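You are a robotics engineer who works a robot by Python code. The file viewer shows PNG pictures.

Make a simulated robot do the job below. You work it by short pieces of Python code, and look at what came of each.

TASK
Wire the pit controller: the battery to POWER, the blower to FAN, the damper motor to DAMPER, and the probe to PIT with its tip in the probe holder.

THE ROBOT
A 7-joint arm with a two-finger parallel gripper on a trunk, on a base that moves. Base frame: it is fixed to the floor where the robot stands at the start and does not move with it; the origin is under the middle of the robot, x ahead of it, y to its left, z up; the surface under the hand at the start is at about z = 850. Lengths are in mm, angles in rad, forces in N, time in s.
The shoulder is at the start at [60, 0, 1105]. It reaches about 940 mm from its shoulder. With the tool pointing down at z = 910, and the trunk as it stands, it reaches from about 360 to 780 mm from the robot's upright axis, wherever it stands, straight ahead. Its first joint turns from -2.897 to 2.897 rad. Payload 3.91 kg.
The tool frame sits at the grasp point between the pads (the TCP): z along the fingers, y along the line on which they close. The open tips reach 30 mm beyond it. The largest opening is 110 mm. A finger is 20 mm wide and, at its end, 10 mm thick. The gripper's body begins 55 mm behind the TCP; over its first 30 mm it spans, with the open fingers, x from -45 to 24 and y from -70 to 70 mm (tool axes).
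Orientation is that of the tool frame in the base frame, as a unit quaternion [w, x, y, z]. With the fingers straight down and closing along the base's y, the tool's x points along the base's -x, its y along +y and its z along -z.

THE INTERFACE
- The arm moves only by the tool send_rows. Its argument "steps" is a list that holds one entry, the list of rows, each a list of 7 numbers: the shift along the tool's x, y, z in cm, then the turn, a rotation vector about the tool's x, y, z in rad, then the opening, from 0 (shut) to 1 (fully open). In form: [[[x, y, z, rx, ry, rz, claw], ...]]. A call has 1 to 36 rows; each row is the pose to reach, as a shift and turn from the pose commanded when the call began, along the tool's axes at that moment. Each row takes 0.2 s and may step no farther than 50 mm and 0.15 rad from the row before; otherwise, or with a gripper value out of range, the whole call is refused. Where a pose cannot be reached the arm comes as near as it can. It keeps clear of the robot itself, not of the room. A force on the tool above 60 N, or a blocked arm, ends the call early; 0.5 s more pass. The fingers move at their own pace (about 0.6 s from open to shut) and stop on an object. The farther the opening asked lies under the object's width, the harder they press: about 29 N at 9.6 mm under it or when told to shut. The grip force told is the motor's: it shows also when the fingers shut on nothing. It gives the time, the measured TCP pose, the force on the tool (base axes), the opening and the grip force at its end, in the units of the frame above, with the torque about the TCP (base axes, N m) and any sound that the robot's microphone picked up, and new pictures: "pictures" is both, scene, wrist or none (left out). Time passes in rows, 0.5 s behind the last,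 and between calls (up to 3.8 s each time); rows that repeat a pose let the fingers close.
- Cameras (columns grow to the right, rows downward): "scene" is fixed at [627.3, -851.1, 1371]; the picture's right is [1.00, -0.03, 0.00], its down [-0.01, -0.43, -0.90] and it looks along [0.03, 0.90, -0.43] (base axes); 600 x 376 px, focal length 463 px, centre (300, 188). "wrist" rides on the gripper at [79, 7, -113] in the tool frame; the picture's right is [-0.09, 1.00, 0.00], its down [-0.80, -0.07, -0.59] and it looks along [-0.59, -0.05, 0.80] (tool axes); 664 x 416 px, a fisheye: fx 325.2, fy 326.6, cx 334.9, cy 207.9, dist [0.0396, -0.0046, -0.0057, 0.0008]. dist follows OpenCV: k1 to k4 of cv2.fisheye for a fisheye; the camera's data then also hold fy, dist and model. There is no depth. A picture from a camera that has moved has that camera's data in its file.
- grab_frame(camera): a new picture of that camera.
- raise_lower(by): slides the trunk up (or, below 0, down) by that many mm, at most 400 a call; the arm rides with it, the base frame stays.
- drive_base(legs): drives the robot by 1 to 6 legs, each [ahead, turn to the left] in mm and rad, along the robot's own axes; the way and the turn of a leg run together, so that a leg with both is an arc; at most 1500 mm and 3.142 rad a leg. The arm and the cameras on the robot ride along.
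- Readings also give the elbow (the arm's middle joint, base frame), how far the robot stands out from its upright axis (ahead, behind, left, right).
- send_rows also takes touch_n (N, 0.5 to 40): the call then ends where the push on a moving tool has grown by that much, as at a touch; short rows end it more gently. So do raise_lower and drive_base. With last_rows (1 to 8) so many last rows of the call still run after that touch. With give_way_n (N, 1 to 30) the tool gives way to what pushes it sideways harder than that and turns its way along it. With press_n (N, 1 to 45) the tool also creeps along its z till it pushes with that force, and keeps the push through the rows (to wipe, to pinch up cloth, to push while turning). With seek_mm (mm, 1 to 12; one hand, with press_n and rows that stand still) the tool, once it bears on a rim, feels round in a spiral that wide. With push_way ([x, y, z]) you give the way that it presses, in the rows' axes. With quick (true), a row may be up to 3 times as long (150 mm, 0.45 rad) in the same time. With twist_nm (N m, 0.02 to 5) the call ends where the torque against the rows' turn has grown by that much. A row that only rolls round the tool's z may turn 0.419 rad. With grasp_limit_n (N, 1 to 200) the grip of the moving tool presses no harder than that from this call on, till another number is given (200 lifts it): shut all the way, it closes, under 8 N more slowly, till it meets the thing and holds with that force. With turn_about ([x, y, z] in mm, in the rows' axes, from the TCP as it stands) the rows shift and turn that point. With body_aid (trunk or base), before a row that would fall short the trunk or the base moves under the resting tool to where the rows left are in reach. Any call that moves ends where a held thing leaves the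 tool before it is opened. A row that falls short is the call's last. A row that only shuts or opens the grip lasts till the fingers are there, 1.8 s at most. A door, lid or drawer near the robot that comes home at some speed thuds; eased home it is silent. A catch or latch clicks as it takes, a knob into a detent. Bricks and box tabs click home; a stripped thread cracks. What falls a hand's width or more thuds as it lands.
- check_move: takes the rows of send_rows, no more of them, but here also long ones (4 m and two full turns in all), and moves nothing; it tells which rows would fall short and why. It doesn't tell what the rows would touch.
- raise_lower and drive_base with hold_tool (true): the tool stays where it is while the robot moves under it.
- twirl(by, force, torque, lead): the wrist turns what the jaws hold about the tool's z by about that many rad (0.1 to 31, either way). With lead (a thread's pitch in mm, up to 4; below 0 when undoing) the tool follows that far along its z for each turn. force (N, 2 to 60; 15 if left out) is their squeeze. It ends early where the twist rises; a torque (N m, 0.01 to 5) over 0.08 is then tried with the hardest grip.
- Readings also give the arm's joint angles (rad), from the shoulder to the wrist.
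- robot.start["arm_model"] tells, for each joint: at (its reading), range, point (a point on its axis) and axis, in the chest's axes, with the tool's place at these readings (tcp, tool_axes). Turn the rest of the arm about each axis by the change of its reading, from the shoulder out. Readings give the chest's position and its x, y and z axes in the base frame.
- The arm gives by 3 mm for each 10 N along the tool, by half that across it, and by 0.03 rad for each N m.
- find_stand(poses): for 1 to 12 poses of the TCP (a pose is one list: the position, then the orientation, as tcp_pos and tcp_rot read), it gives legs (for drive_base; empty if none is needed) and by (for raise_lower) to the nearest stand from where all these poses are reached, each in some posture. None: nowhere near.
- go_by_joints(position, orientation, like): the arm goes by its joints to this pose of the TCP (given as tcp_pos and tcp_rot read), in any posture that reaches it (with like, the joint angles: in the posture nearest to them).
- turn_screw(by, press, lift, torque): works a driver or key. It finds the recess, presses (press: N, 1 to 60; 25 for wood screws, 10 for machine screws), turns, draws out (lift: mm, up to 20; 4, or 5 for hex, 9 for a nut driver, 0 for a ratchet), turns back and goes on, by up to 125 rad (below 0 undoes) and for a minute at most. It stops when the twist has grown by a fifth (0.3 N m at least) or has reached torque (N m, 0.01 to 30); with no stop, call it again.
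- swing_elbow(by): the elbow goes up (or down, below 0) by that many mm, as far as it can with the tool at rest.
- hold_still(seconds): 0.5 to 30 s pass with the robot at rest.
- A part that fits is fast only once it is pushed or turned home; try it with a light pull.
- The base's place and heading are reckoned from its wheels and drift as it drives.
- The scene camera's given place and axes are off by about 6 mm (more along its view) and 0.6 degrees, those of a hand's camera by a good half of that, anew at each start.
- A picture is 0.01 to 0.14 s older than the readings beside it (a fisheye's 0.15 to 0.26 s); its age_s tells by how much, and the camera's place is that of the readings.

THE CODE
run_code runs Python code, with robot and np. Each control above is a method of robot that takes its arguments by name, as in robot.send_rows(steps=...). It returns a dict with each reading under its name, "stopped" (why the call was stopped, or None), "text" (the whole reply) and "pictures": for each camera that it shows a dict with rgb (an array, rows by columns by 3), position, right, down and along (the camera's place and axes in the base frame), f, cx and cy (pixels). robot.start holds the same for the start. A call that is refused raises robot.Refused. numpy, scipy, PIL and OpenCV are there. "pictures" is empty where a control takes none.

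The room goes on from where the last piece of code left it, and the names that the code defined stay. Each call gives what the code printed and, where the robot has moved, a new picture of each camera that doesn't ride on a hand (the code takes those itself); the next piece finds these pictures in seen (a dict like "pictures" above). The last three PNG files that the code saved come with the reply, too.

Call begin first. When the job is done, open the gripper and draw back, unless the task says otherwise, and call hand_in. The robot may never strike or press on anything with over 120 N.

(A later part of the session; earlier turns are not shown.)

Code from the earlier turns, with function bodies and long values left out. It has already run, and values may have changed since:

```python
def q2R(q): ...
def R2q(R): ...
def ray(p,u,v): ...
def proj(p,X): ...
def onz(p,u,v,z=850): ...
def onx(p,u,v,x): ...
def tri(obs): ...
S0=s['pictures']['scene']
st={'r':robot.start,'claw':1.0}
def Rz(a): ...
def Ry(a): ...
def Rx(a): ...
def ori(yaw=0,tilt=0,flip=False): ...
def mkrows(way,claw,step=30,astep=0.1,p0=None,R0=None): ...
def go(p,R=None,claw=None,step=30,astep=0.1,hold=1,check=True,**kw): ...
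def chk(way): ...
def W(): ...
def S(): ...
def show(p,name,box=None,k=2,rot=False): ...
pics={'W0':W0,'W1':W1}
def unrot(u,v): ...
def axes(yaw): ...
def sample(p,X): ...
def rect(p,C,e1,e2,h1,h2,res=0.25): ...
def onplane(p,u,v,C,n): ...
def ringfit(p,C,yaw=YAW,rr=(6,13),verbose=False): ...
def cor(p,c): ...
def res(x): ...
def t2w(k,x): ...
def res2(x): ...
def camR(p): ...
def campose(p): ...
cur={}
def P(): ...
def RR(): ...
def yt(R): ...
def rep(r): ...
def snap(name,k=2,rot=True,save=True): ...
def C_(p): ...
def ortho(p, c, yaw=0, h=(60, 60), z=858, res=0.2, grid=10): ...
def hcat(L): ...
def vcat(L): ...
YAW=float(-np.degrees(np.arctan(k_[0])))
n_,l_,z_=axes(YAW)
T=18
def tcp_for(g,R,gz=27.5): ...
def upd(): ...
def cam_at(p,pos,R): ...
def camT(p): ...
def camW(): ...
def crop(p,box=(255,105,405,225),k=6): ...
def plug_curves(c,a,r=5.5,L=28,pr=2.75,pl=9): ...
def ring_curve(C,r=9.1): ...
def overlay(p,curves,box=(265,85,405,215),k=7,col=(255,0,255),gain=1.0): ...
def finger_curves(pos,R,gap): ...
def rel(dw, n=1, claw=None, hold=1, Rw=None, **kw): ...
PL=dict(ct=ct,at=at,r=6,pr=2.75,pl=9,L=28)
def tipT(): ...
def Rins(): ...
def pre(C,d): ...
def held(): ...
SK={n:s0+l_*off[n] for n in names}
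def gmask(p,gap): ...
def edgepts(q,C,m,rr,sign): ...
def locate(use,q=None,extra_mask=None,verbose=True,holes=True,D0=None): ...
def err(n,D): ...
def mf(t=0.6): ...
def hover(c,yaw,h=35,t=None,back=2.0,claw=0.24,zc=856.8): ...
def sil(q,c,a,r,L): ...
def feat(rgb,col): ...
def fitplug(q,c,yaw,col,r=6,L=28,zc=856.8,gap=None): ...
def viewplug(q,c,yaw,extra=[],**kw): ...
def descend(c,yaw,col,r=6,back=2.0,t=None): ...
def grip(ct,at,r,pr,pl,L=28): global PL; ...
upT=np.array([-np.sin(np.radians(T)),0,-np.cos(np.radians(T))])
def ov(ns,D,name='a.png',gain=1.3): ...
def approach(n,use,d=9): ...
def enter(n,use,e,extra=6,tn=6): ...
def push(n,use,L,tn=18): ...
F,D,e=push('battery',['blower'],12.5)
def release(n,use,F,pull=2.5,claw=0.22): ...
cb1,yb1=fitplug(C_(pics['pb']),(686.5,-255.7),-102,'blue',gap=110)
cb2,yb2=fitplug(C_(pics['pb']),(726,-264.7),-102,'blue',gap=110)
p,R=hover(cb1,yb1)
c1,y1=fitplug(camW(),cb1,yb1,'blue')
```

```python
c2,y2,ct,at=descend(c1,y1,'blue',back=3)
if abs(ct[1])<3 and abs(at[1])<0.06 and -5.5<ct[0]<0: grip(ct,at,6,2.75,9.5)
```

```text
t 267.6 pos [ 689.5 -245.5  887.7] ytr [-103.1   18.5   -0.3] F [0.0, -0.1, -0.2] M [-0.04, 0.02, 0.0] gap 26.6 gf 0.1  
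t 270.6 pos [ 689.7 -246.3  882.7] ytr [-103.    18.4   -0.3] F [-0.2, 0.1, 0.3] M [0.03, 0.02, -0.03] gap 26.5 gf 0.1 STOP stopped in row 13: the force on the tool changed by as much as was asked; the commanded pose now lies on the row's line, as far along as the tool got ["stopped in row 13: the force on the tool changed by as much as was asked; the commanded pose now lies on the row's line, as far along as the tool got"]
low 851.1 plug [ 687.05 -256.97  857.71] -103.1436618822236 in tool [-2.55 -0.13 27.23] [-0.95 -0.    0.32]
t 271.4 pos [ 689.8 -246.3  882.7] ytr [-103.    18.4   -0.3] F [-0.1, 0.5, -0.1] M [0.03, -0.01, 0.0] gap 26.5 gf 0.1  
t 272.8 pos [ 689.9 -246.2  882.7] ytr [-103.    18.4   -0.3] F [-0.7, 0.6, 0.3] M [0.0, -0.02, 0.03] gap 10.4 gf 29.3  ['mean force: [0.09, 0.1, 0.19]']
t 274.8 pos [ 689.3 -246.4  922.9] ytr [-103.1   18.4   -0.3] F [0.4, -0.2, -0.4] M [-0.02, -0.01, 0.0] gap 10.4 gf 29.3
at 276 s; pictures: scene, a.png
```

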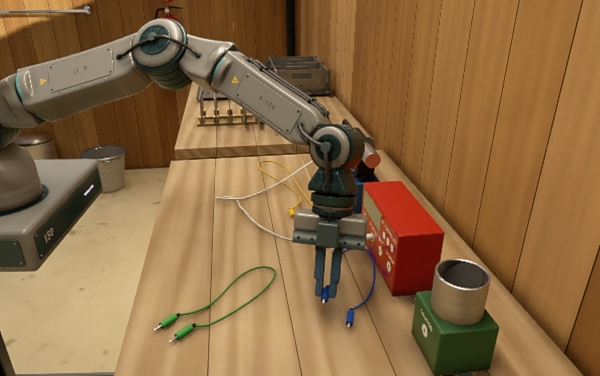

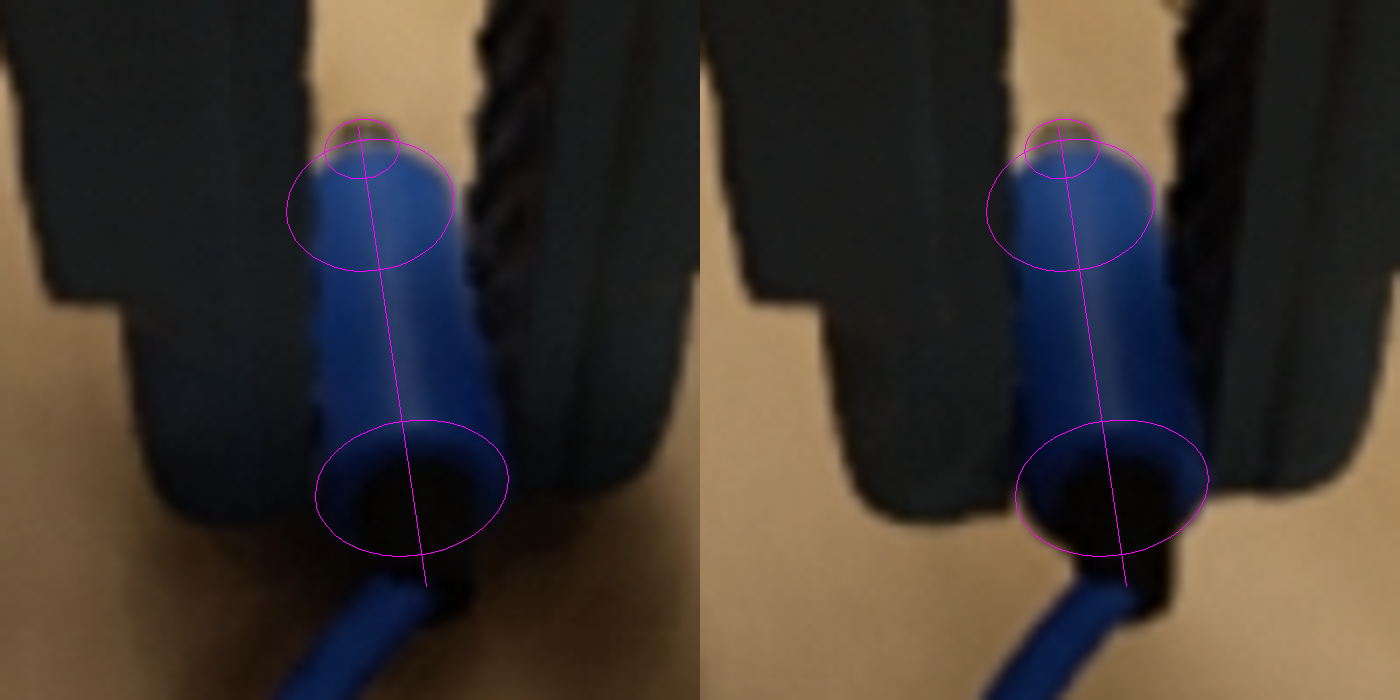

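```python
PL['ct']=np.array([-2.4,0,27.29])+PL['at']*(-0.9)+upT*0.7
go((630,-290,1050),ori(-70,T),step=12,astep=0.06)
go((570,-320,1220),ori(-20,T),step=12,astep=0.06)
show(S(),'s.png',box=(140,76,500,376),k=3)
```

```text
t 278.6 pos [ 629.2 -290.9 1049.6] ytr [-70.1  17.7   0.2] F [-0.3, -0.1, 0.1] M [0.03, -0.01, 0.02] gap 10.4 gf 28.9  
t 282.6 pos [ 570.7 -319.5 1219.3] ytr [-19.7  18.2  -0.2] F [1.0, -0.9, 0.3] M [0.03, 0.06, -0.04] gap 10.4 gf 28.8
at 284 s; pictures: scene, s.png
```

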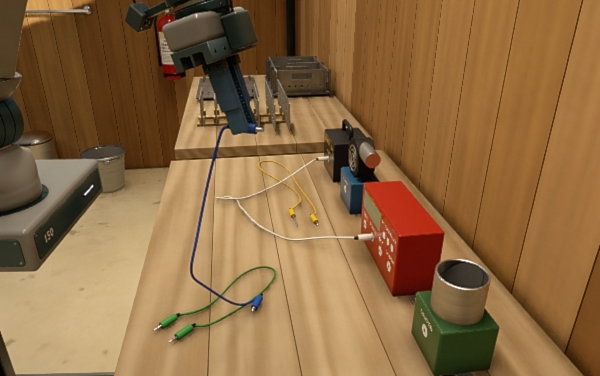

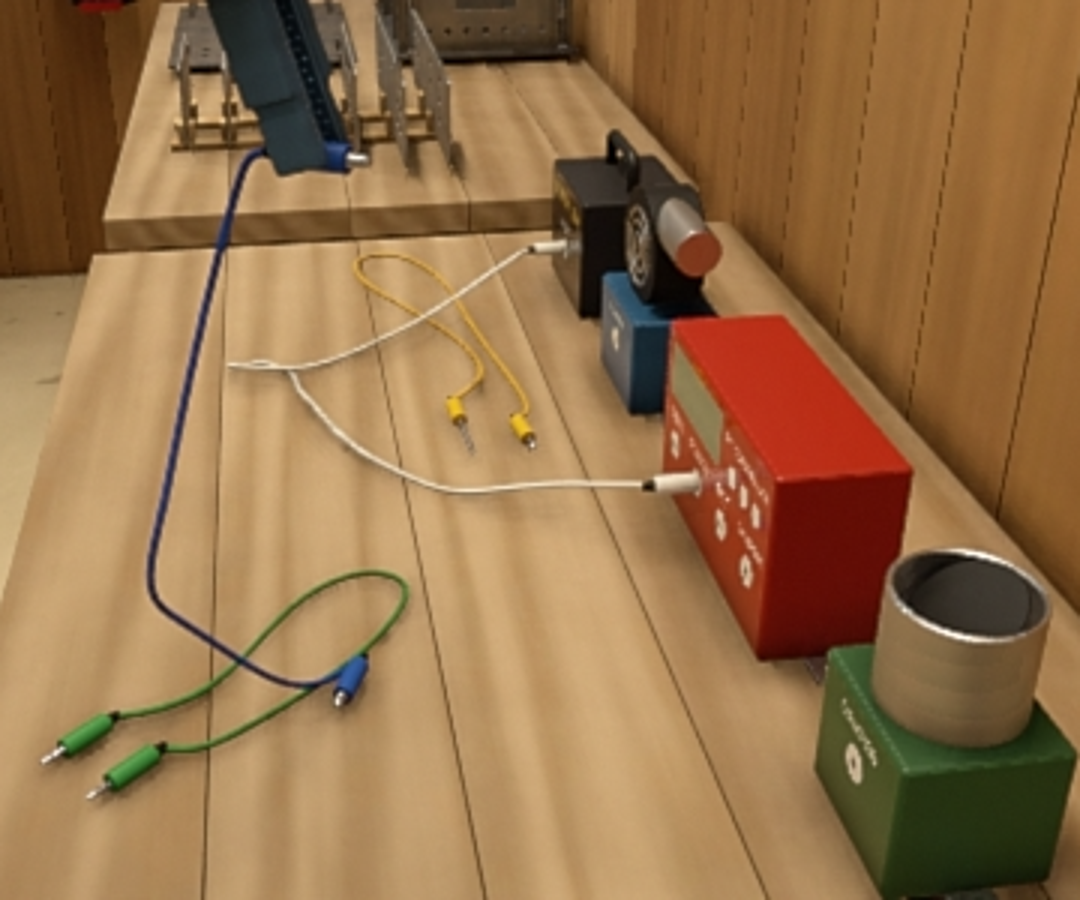

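```python
go((660,-170,1160),ori(YAW,T),step=12,astep=0.06)
go((690,-50,1020),ori(YAW,T),step=12)
p,R=pre(SK['FAN'],45); go(p+[0,0,20],R,step=10)
p,R=pre(SK['FAN'],22); go(p,R,step=10); snap('i4')
D=locate(['FAN','PIT','DAMPER','blower']); e=err('FAN',D)
ov(['FAN'],D)
```

```text
t 287.6 pos [ 660.7 -169.5 1160. ] ytr [ 6.6 17.9 -0. ] F [0.8, -0.5, -0.4] M [0.0, 0.0, -0.01] gap 10.4 gf 29.2  
t 291.9 pos [ 689.5  -50.4 1021. ] ytr [ 6.5 17.8  0. ] F [0.0, -0.2, -0.3] M [0.0, 0.04, 0.01] gap 10.4 gf 29.1  
t 294.7 pos [707.3 -39.8 940.2] ytr [ 7.  18.3 -0.1] F [-0.3, 0.0, 0.5] M [-0.01, 0.03, 0.02] gap 10.4 gf 28.6  
t 296.0 pos [732.2 -37.7 921.2] ytr [ 7.  18.8  0.4] F [0.0, 0.5, -0.1] M [0.0, 0.02, -0.03] gap 10.4 gf 29.0  
D(n,l,z) [0.2  0.4  0.09] dr 0.0 rms 0.22 [('FAN', 48, 0, 9.0), ('FAN', 50, 1, 3.3), ('PIT', 90, 0, 9.19), ('PIT', 90, 1, 2.29), ('DAMPER', 90, 0, 9.1), ('DAMPER', 90, 1, 2.3), ('blower', 90, 0, 9.1), ('blower', 90, 1, 3.29)]
socket - tip (n,l,z): [20.81  0.01 -0.49] axis err deg (l,z) [0.21 0.34]
at 297 s; pictures: scene, i4.png, a.png
```

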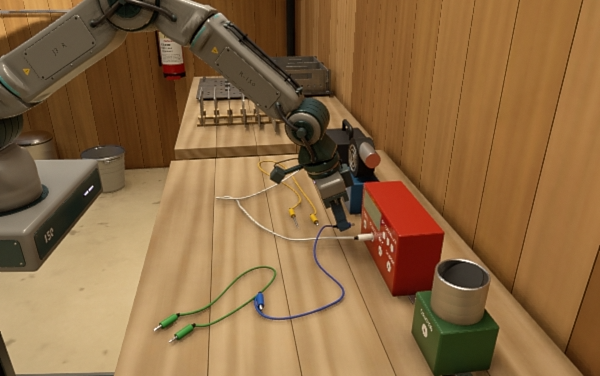

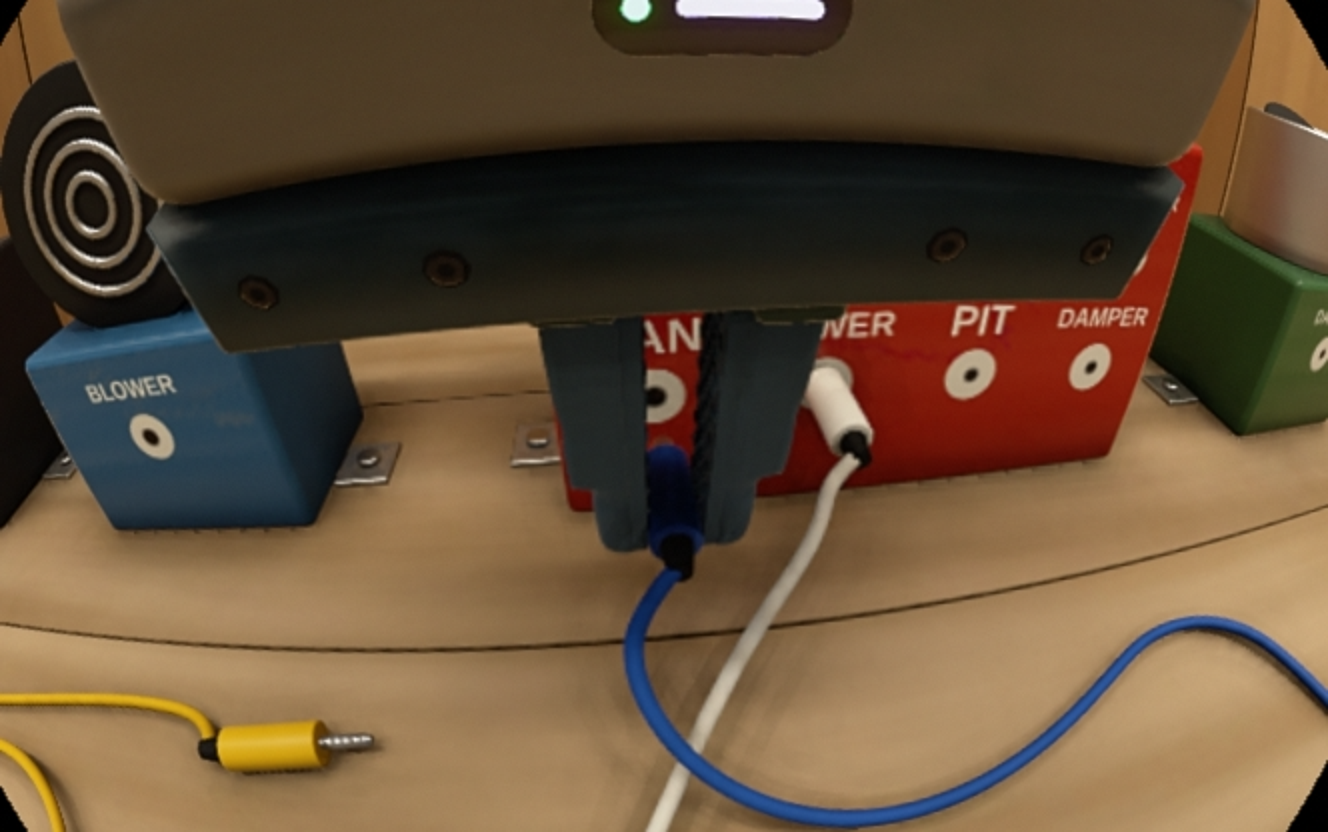

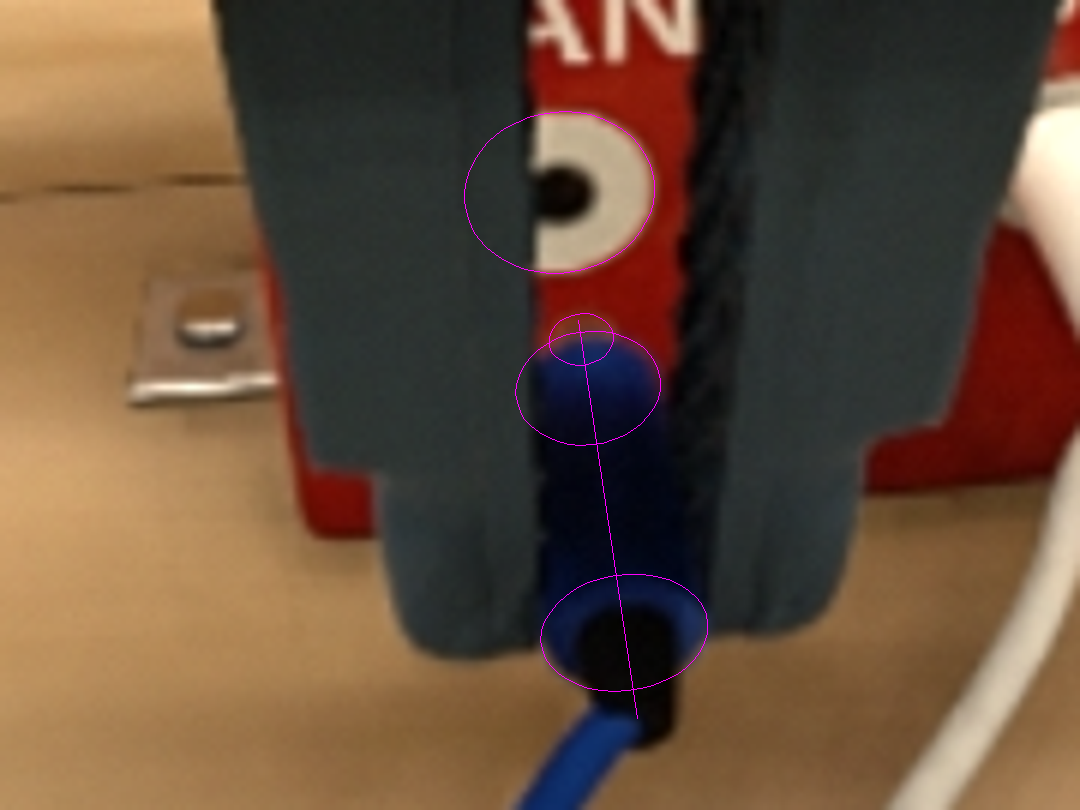

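```python
PL['ct']=PL['ct']-PL['at']*0.6
use=['FAN','PIT','DAMPER','blower']
D,e=approach('FAN',use)
D,e=enter('FAN',use[1:],e)
if e@n_<-2.5:
    F,D,e=push('FAN',use[1:],e@n_+9.5+6.8)
ov(['FAN'],D,gain=1.6)
```

```text
D(n,l,z) [0.2  0.4  0.09] dr 0.0 rms 0.22 [('FAN', 48, 0, 9.0), ('FAN', 50, 1, 3.3), ('PIT', 90, 0, 9.19), ('PIT', 90, 1, 2.29), ('DAMPER', 90, 0, 9.1), ('DAMPER', 90, 1, 2.3), ('blower', 90, 0, 9.1), ('blower', 90, 1, 3.29)]
socket - tip (n,l,z): [21.41  0.01 -0.49] axis err deg (l,z) [0.21 0.34]
t 297.8 pos [744.8 -36.9 921.3] ytr [ 7.  18.8  0.3] F [-0.5, 0.9, -0.1] M [-0.03, 0.01, 0.02] gap 10.4 gf 28.8  
D(n,l,z) [0.03 0.25 0.41] dr 0.0 rms 0.22 [('FAN', 30, 0, 9.01), ('FAN', 50, 1, 3.39), ('PIT', 90, 0, 9.11), ('PIT', 90, 1, 2.3), ('DAMPER', 90, 0, 9.11), ('DAMPER', 90, 1, 2.21), ('blower', 90, 0, 9.09), ('blower', 90, 1, 3.31)]
socket - tip (n,l,z): [ 8.75  0.54 -0.22] axis err deg (l,z) [0.25 0.36]
t 299.2 pos [748.9 -35.  919.7] ytr [ 7.  18.7  0.3] F [-0.4, -0.1, 0.8] M [-0.02, -0.03, 0.01] gap 10.4 gf 29.5  
t 302.9 pos [757.2 -35.1 919.9] ytr [ 7.1 18.5  0.4] F [-1.7, -1.3, -1.1] M [0.01, 0.1, -0.02] gap 10.4 gf 29.5 STOP stopped in row 16: the force on the tool changed by as much as was asked; the commanded pose now lies on the row's line, as far along as the tool got ["stopped in row 16: the force on the tool changed by as much as was asked; the commanded pose now lies on the row's line, as far along as the tool got"]
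mean F (n,l,z) [-0.86 -0.09  0.19] M [0.02, 0.03, 0.0] []
D(n,l,z) [ 0.33 -0.11 -0.39] dr 0.02 rms 0.12 [('PIT', 90, 0, 9.2), ('DAMPER', 90, 0, 9.1), ('blower', 90, 0, 9.1)]
socket - tip (n,l,z): [-3.45 -0.15  0.36] axis err deg (l,z) [0.34 0.1 ]
t 307.9 pos [762.7 -34.4 920.4] ytr [ 7.2 17.4  0.5] F [-16.6, -1.4, 1.5] M [0.0, 0.41, 0.06] gap 10.4 gf 28.9  ['heard: snap']
mean F (n,l,z) [-16.83   0.75   2.24] M [-0.06, 0.4, 0.04] []
D(n,l,z) [-0.33  0.12 -0.48] dr 0.02 rms 0.18 [('PIT', 90, 0, 9.2), ('DAMPER', 90, 0, 9.1), ('blower', 90, 0, 9.2)]
socket - tip (n,l,z): [-9.24 -0.08  0.34] axis err deg (l,z) [ 0.44 -0.99]
at 309 s; pictures: scene, a.png
```

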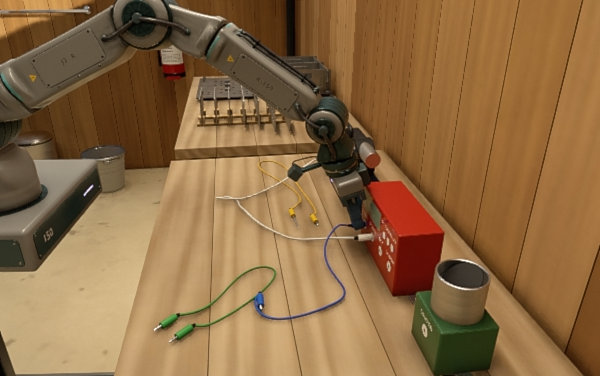

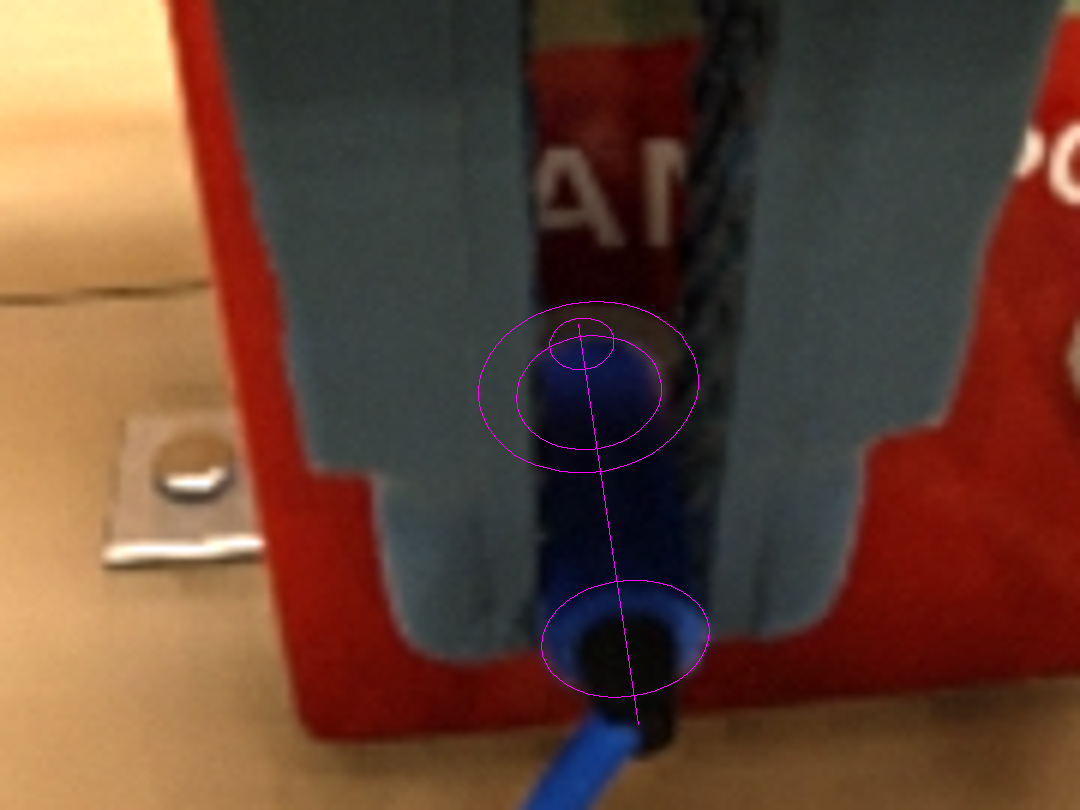

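```python
release('FAN',['PIT','DAMPER','blower'],F); snap('o4')
go((640,-180,1000),ori(YAW,5),claw=0.8)
go((580,-225,945),ori(YAW,0)); snap('b3')
ortho(pics['b3'],(575,-225),z=856.8,h=(70,60)).save('a.png')
```

```text
t 309.8 pos [762.6 -34.1 920.7] ytr [ 7.1 18.5  0.4] F [0.1, -1.5, 2.8] M [-0.01, -0.02, -0.03] gap 10.4 gf 28.6  
mean F (n,l,z) [-0.27 -0.16  2.3 ] M [-0.03, -0.02, 0.01] []
t 311.1 pos [762.8 -33.5 920.2] ytr [ 7.  18.8  0.3] F [2.8, 0.0, 1.4] M [-0.03, -0.08, -0.03] gap 10.4 gf 29.2  
mean F (n,l,z) [ 2.61 -0.67  2.22] M [-0.02, -0.07, 0.0] []
D(n,l,z) [ 0.51  0.58 -0.37] dr 0.04 rms 0.14 [('PIT', 90, 0, 9.2), ('DAMPER', 90, 0, 9.2), ('blower', 90, 0, 9.11)]
socket - tip (n,l,z): [-9.17 -0.34 -0.05] axis err deg (l,z) [0.24 0.4 ]
t 312.2 pos [762.8 -33.5 920.2] ytr [ 7.1 18.7  0.3] F [-0.4, 0.5, 3.1] M [0.02, -0.1, 0.03] gap 10.4 gf 28.8  
t 313.4 pos [763.2 -33.8 919.7] ytr [ 7.1 18.7  0.3] F [-0.2, -0.5, -0.3] M [0.0, -0.02, 0.0] gap 24.7 gf 0.1  ['mean force: [0.16, -0.03, 0.51]']
t 314.9 pos [750.3 -35.9 954.4] ytr [ 7.1 18.7  0.3] F [-0.4, -0.2, -1.0] M [-0.04, 0.03, -0.03] gap 24.7 gf 0.0  
t 315.8 pos [721.7 -39.2 974.3] ytr [ 6.6 24.9 -0.1] F [0.0, -0.2, -0.3] M [-0.01, 0.01, -0.01] gap 24.7 gf 0.0  
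t 318.1 pos [ 640.  -179.  1000.1] ytr [6.7 5.  0.2] F [0.2, 0.8, -0.4] M [-0.01, -0.01, -0.02] gap 87.9 gf 0.0  
t 319.4 pos [ 578.7 -225.3  945.7] ytr [ 6.8  0.1 -0.1] F [0.2, -0.8, -0.3] M [-0.01, 0.0, 0.0] gap 87.9 gf 0.1
at 320 s; pictures: scene, o4.png, b3.png, a.png
```

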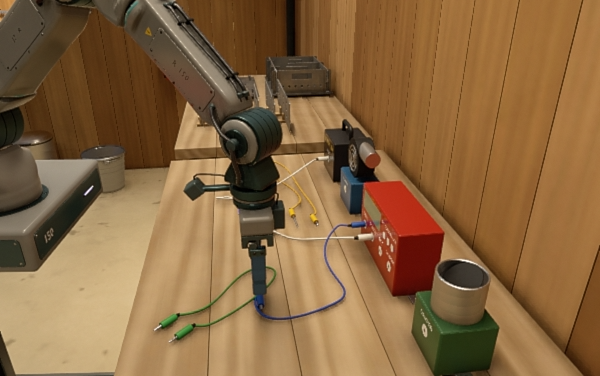

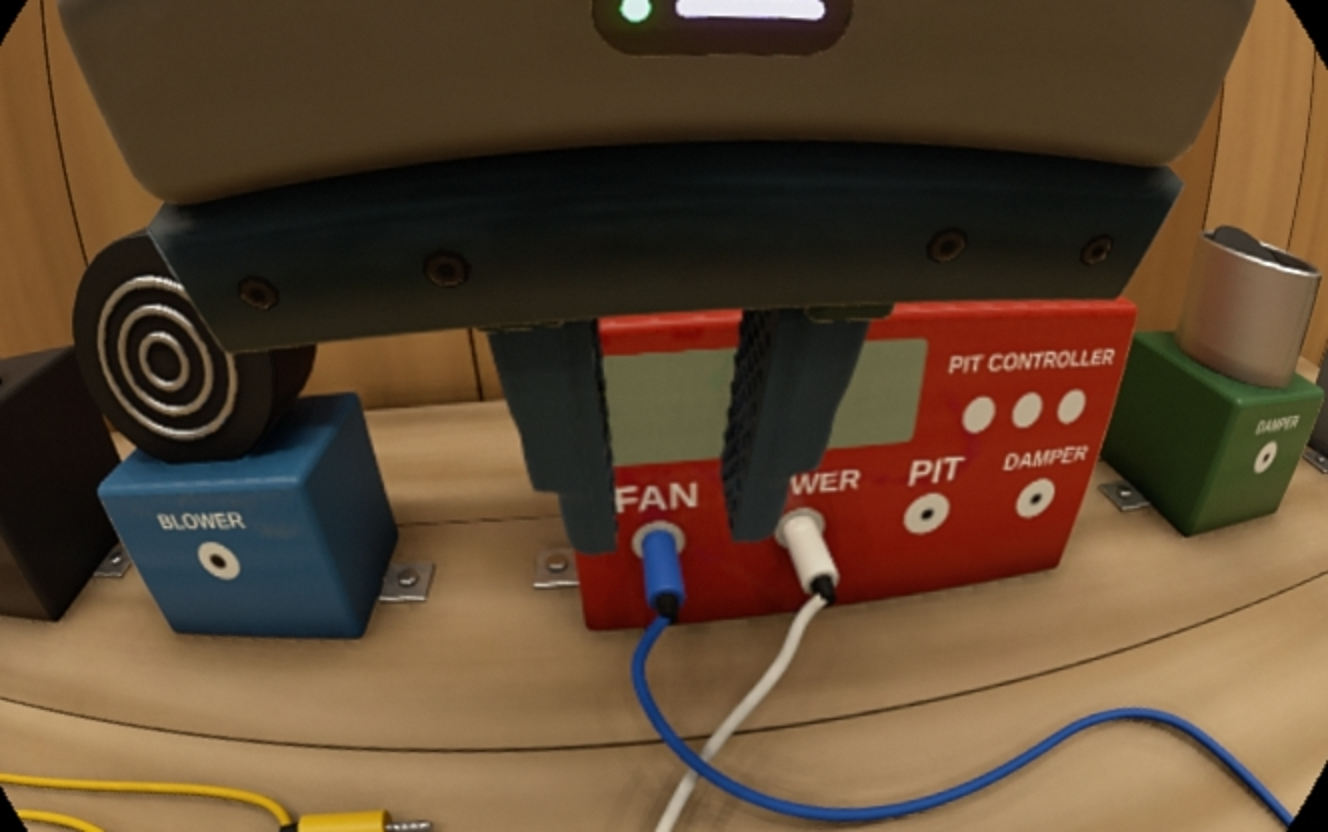

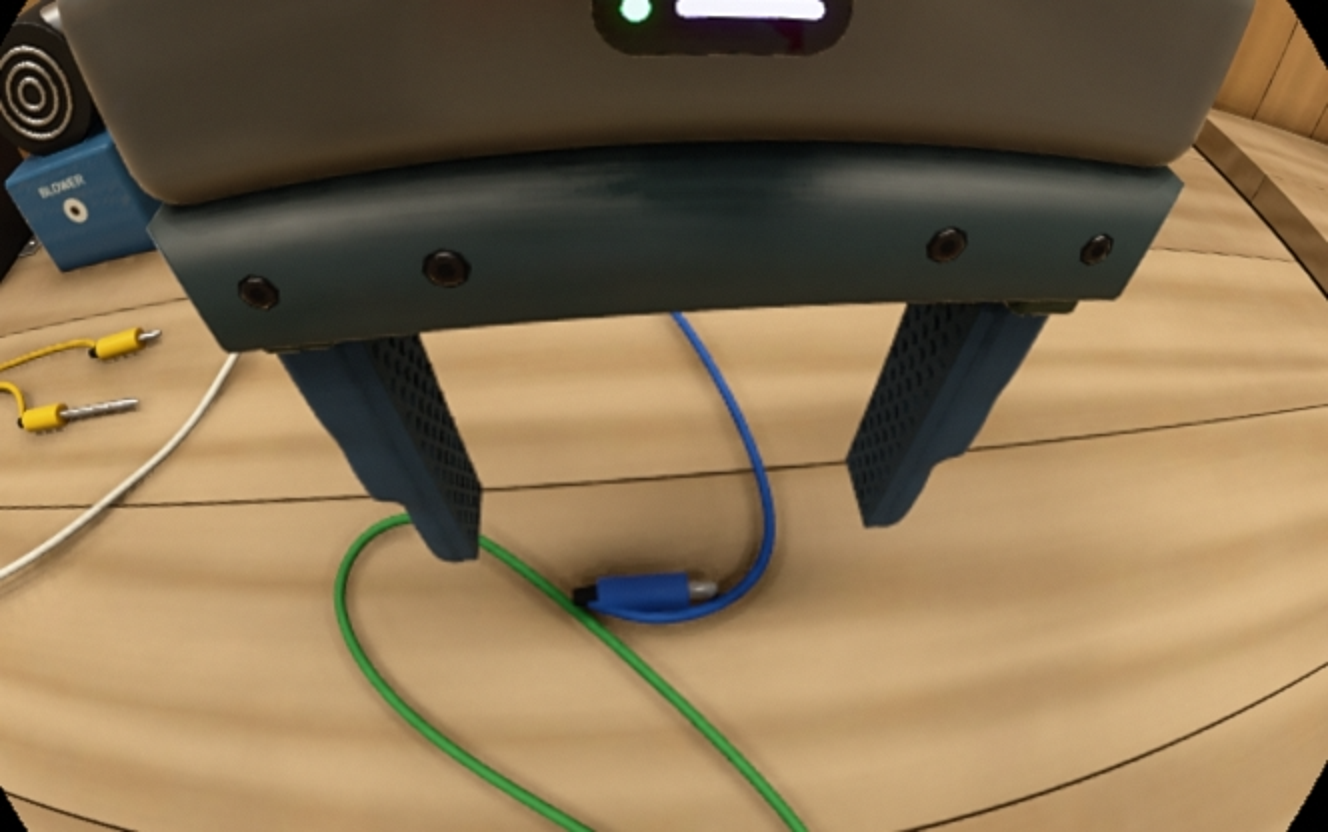

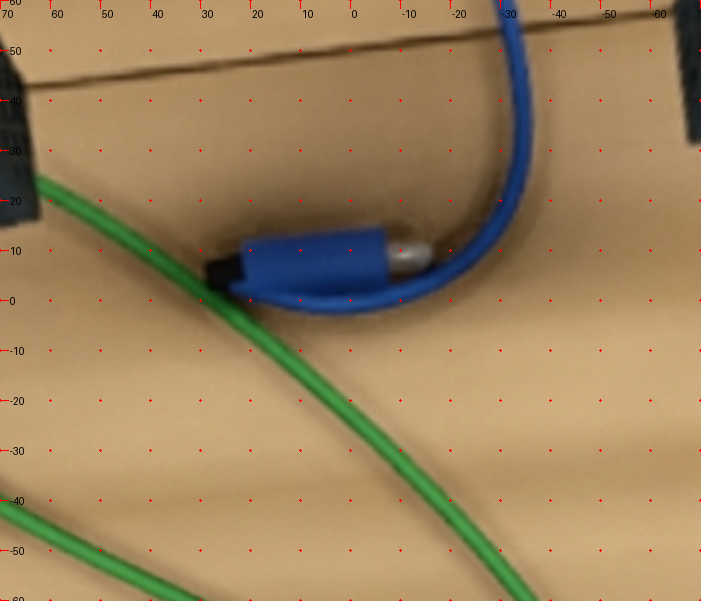

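```python
go((634,-256,920),ori(12,0),claw=0.2); snap('tmp',save=False)
ortho2=lambda c,yaw=0,z=853,h=(50,50): ortho({**camW()},c,yaw,h,z)
def orthoW(c,yaw=0,z=853,h=(50,50),res=0.2):
    global C_
    old=C_; C_=lambda p:p
    try: return ortho(camW(),c,yaw,h,z,res)
    finally: C_=old
orthoW(P()[:2],12).save('a.png')
```

```text
t 321.0 pos [ 634.7 -256.3  917.8] ytr [12. -0. -0.] F [-0.8, -0.4, -0.2] M [-0.01, -0.02, 0.0] gap 21.8 gf 0.0
at 321 s; pictures: scene, a.png
```

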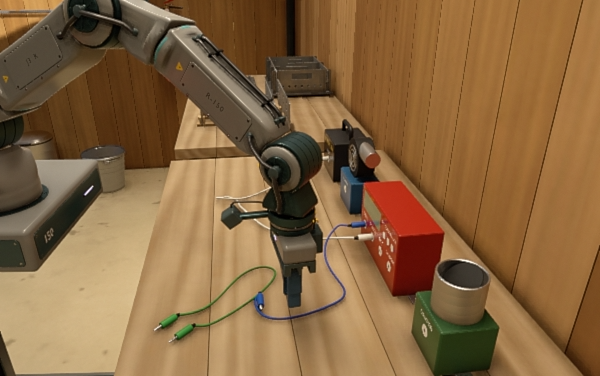

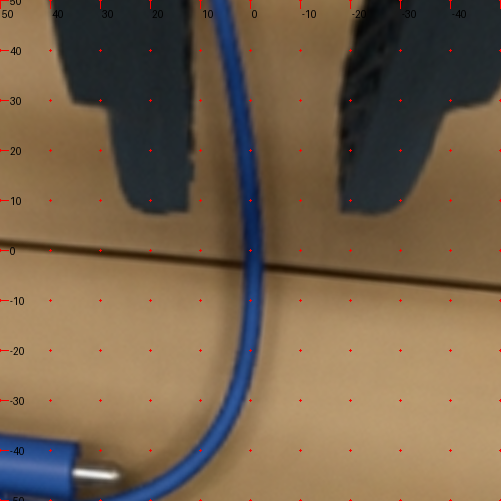

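```python
rel([0,0,-31],n=4)
rel([0,0,-10],n=14,hold=0,touch_n=3)
rel([0,0,0],claw=0.0,hold=6,grasp_limit_n=14)
rel([0,0,30],n=5)
show(cur['w'],'w.png',box=(200,60,470,260),k=4,rot=True)
if st['r']['finger_gap']>1.5:
    go((655,-270,1040),ori(12,0),step=8)
    robot.hold_still(seconds=1.5)
show(S(),'s.png',box=(140,76,500,376),k=3)
```

```text
t 322.6 pos [ 634.5 -256.6  888.7] ytr [12.  -0.  -0.1] F [-0.2, -0.7, 0.1] M [0.03, 0.03, -0.03] gap 21.8 gf 0.0  
t 326.1 pos [ 634.5 -256.1  879.8] ytr [12.   0.  -0.1] F [-0.3, 0.4, 0.6] M [0.01, 0.02, 0.02] gap 21.8 gf 0.1 STOP stopped in row 14: the force on the tool changed by as much as was asked; the commanded pose now lies on the row's line, as far along as the tool got ["stopped in row 14: the force on the tool changed by as much as was asked; the commanded pose now lies on the row's line, as far along as the tool got"]
t 328.3 pos [ 634.7 -256.   879.8] ytr [12.  0. -0.] F [-0.5, 0.2, -0.3] M [0.03, 0.01, -0.01] gap 3.1 gf 16.0  ['mean force: [0.0, -0.01, 0.46]']
t 329.7 pos [ 634.6 -255.8  909.6] ytr [12. -0. -0.] F [0.1, 0.1, 0.3] M [0.03, 0.0, -0.03] gap 3.1 gf 16.6  
t 333.4 pos [ 654.5 -270.3 1040.9] ytr [12. -0. -0.] F [-0.7, 0.4, 0.0] M [0.01, -0.03, -0.02] gap 3.1 gf 16.5
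at 336 s; pictures: scene, w.png, s.png
```

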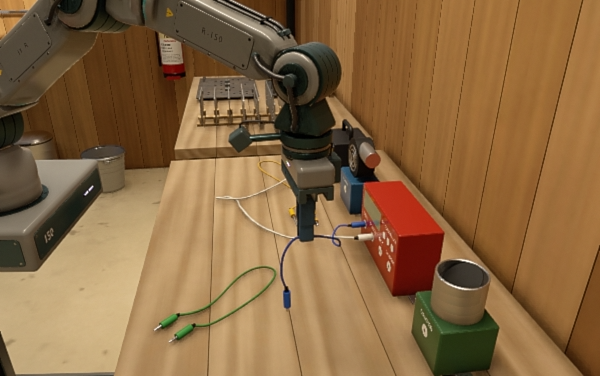

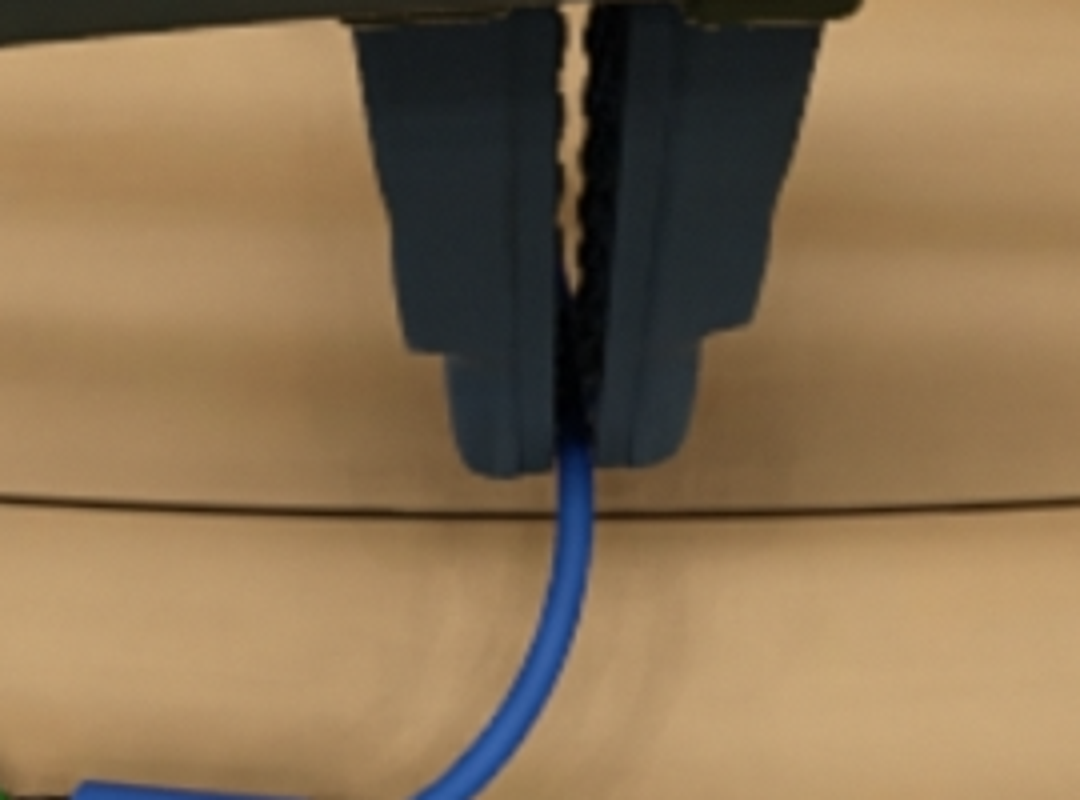

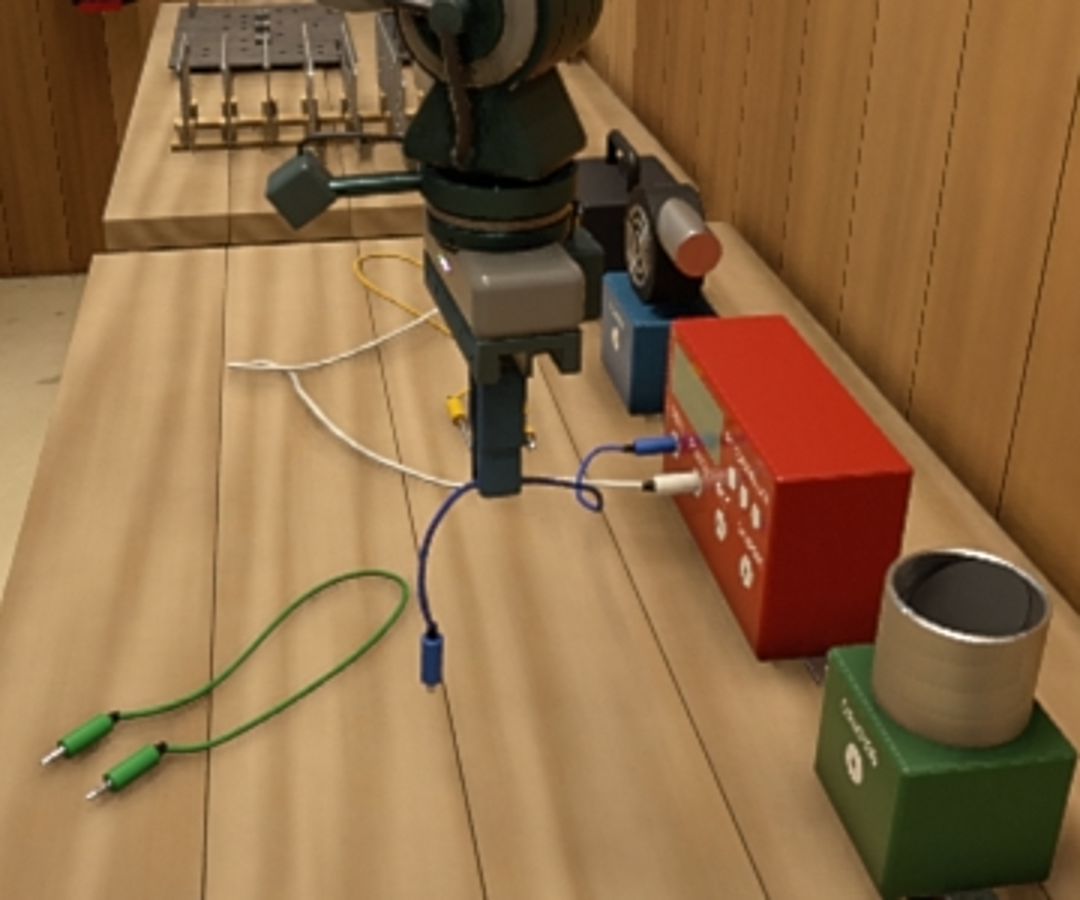

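```python
go((645,-300,1040),ori(80,0),step=8,astep=0.06)
robot.hold_still(seconds=1.5)
q=S(); show(q,'s0.png',box=(200,176,440,376),k=3)
go((645,-297,1015),None,step=5)
go((648,-250,980),None,step=5)
go((650,-205,925),None,step=5)
go((650,-190,887),None,step=5)
show(S(),'s.png',box=(200,176,440,376),k=3)
```

```text
t 344.6 pos [ 645.2 -299.6 1038.4] ytr [79.9  0.1  0. ] F [1.0, 0.1, 0.0] M [0.06, 0.02, -0.01] gap 3.1 gf 15.3  
t 348.2 pos [ 645.6 -296.5 1016.3] ytr [79.9  0.1  0. ] F [0.1, -0.7, -0.1] M [0.01, -0.01, 0.04] gap 3.1 gf 16.4  
t 351.1 pos [ 647.8 -251.1  980.2] ytr [79.9  0.1  0. ] F [0.1, 0.0, -0.8] M [0.0, -0.02, 0.04] gap 3.1 gf 16.2  
t 354.9 pos [ 649.2 -204.   924.5] ytr [79.9  0.   0. ] F [1.3, -0.6, 0.8] M [0.01, 0.01, 0.02] gap 3.1 gf 16.0  
t 357.3 pos [ 650.1 -190.8  886.7] ytr [79.9  0.1  0.1] F [0.7, 0.2, -0.2] M [-0.01, 0.0, 0.0] gap 3.1 gf 16.2
at 357 s; pictures: scene, s0.png, s.png
```

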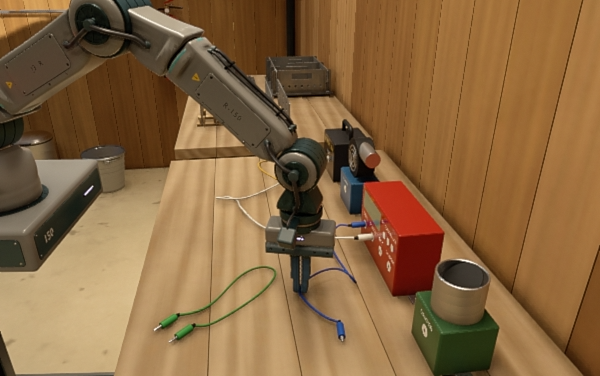

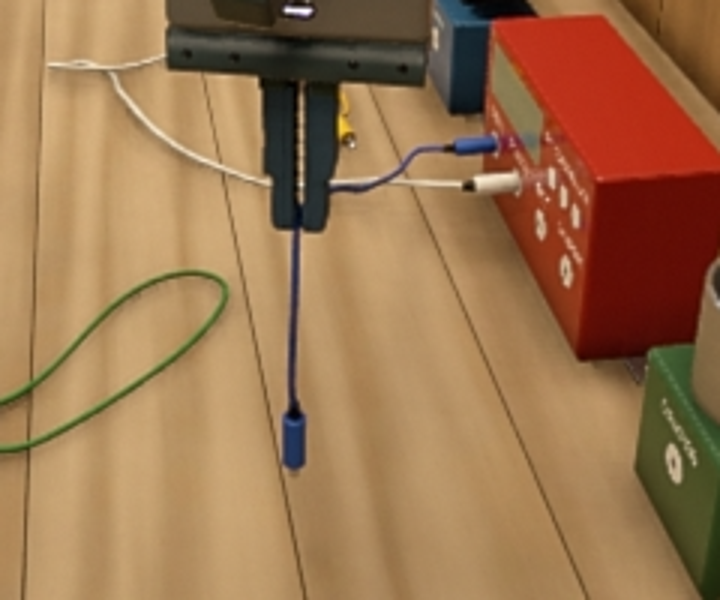

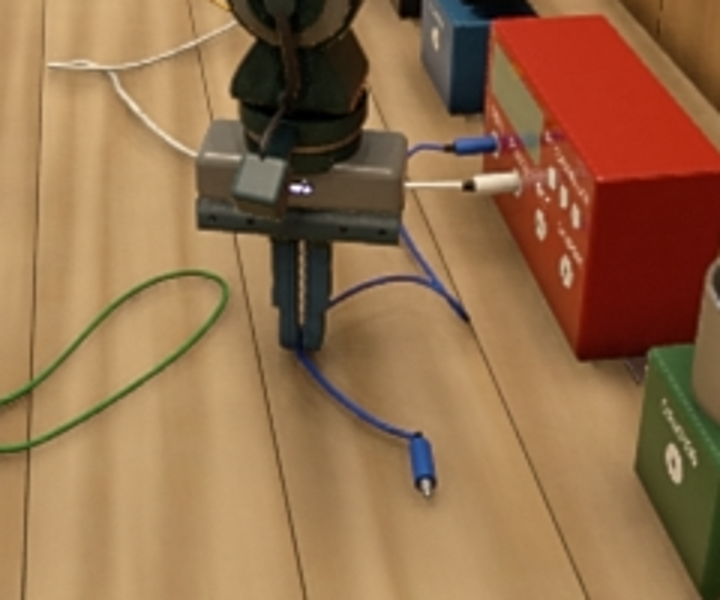

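```python
go((632,-185,886),None,step=4)
rel([0,0,0],claw=0.2,hold=5,grasp_limit_n=200)
rel([0,0,80],n=6)
robot.hold_still(seconds=1)
show(S(),'s.png',box=(200,176,440,376),k=3)
```

```text
t 358.8 pos [ 632.  -184.6  887. ] ytr [79.9  0.1  0.1] F [0.7, -0.4, 0.5] M [-0.02, 0.03, -0.02] gap 3.1 gf 16.2  
t 360.6 pos [ 631.7 -184.3  886.8] ytr [80.2  0.1  0.1] F [0.0, 1.0, 0.1] M [-0.01, 0.01, -0.01] gap 22.4 gf 0.0  ['mean force: [-0.04, 0.08, 0.23]']
t 362.3 pos [ 632.5 -184.   966. ] ytr [80.2  0.   0.1] F [0.5, 0.9, 0.6] M [0.04, 0.01, -0.03] gap 22.4 gf 0.1
at 363 s; pictures: scene, s.png
```

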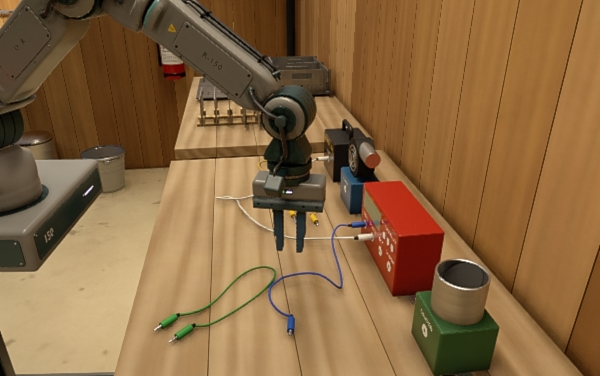

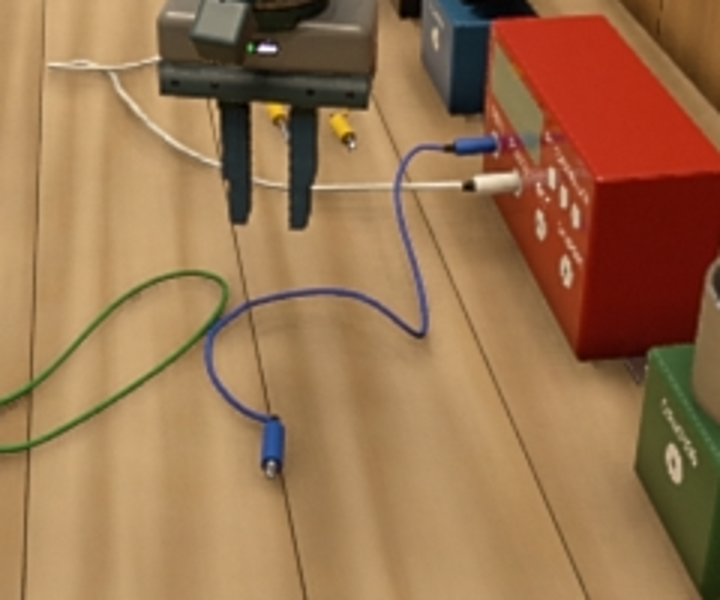

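```python
c=onz(S0,291,324.5,860); print(c)
go((630,-250,970),ori(0,0),claw=0.6)
go((630,-280,945),ori(0,0)); snap('b4',save=False)
c0,y0=fitplug(camW(),(c[0]+2,c[1]),-92,'blue'); print(c0,y0)
hcat([orthoW((630,-280),z=856.8),viewplug(camW(),c0,y0,r=6)]).save('a.png')
```

```text
[ 631.28 -279.49  860.  ]
t 366.5 pos [ 628.9 -250.8  970.2] ytr [-0.2  0.1  0.2] F [-0.5, -0.4, -0.9] M [0.03, -0.02, -0.02] gap 66.6 gf 0.0  
t 367.5 pos [ 630.2 -281.4  944.3] ytr [ 0.   0.  -0.3] F [0.0, -0.4, -0.6] M [0.01, 0.0, 0.01] gap 66.6 gf 0.0  
[ 632.48 -278.6   856.8 ] -93.44202233427242
at 368 s; pictures: scene, a.png
```

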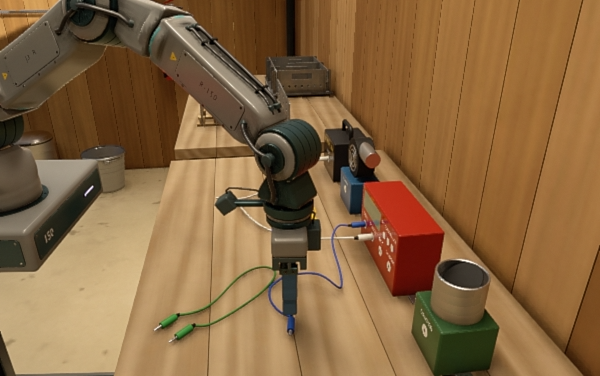

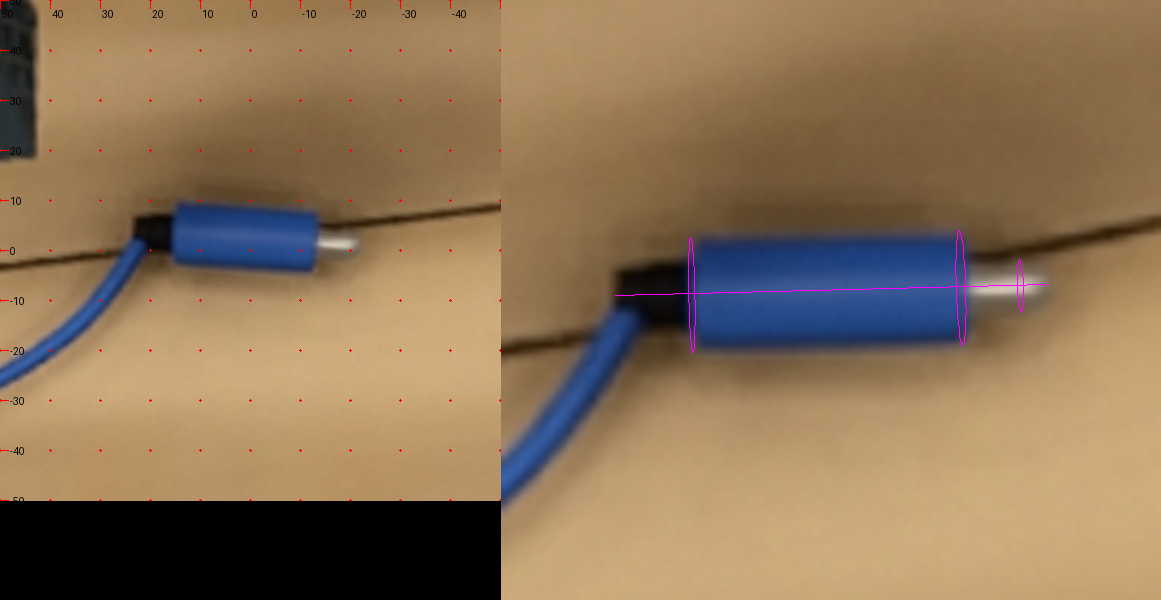

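```python
X,e_=tri([(C_(pics['c1']),*unrot(58,370)),(C_(pics['o3']),*unrot(583,383)),(C_(pics['o2']),*unrot(1143,302)),(C_(pics['o4']),*unrot(163,361))]); print('wheel centre',X,(X-SK['blower'])@n_,e_)
p,R=hover(c0,y0,back=3); go(p,R,claw=0.24,astep=0.08); snap('tmp',save=False)
c1,y1=fitplug(camW(),c0,y0,'blue'); print(c1,y1)
c2,y2,ct,at=descend(c1,y1,'blue',back=3.5)
if abs(ct[1])<3 and abs(at[1])<0.06 and -5.5<ct[0]<0: grip(ct,at,6,2.75,9.5)
```

```text
wheel centre [779.12 138.74 973.78] 13.15772179210905 [array([0.4, 0.3]), array([-1.3, -0.1]), array([ 1. , -0.5]), array([0.6, 0.4])]
t 372.8 pos [ 633.5 -266.3  919.4] ytr [-93.4  17.8  -0. ] F [0.6, -0.6, -0.1] M [0.01, -0.04, 0.03] gap 26.3 gf 0.1  
[ 631.25 -278.75  856.8 ] -93.94505941491661
t 374.2 pos [ 632.1 -266.7  889.2] ytr [-94.   18.4  -0.1] F [0.4, -0.2, -0.7] M [-0.04, -0.01, 0.01] gap 26.3 gf 0.1  
t 377.9 pos [ 633.1 -267.   882.2] ytr [-93.9  18.4  -0.1] F [0.3, 0.0, 0.8] M [0.01, 0.0, 0.01] gap 26.3 gf 0.1 STOP stopped in row 16: the force on the tool changed by as much as was asked; the commanded pose now lies on the row's line, as far along as the tool got ["stopped in row 16: the force on the tool changed by as much as was asked; the commanded pose now lies on the row's line, as far along as the tool got"]
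low 850.6 plug [ 631.95 -280.3   857.17] -94.19503682145407 in tool [-4.8  -0.25 27.97] [-0.95 -0.01  0.32]
t 378.7 pos [ 633.2 -267.   882.2] ytr [-93.9  18.4  -0.1] F [0.4, 0.0, -0.3] M [0.0, 0.01, 0.02] gap 26.3 gf 0.0  
t 380.1 pos [ 632.7 -267.3  882. ] ytr [-93.9  18.3  -0.1] F [-0.4, 0.2, -0.3] M [0.01, 0.01, -0.03] gap 10.5 gf 28.5  ['mean force: [0.05, -0.1, 0.33]']
t 382.0 pos [ 631.9 -267.6  922. ] ytr [-93.9  18.4  -0. ] F [0.6, -0.2, -0.1] M [-0.01, 0.0, 0.0] gap 10.5 gf 28.3
at 382 s; pictures: scene, a.png
```

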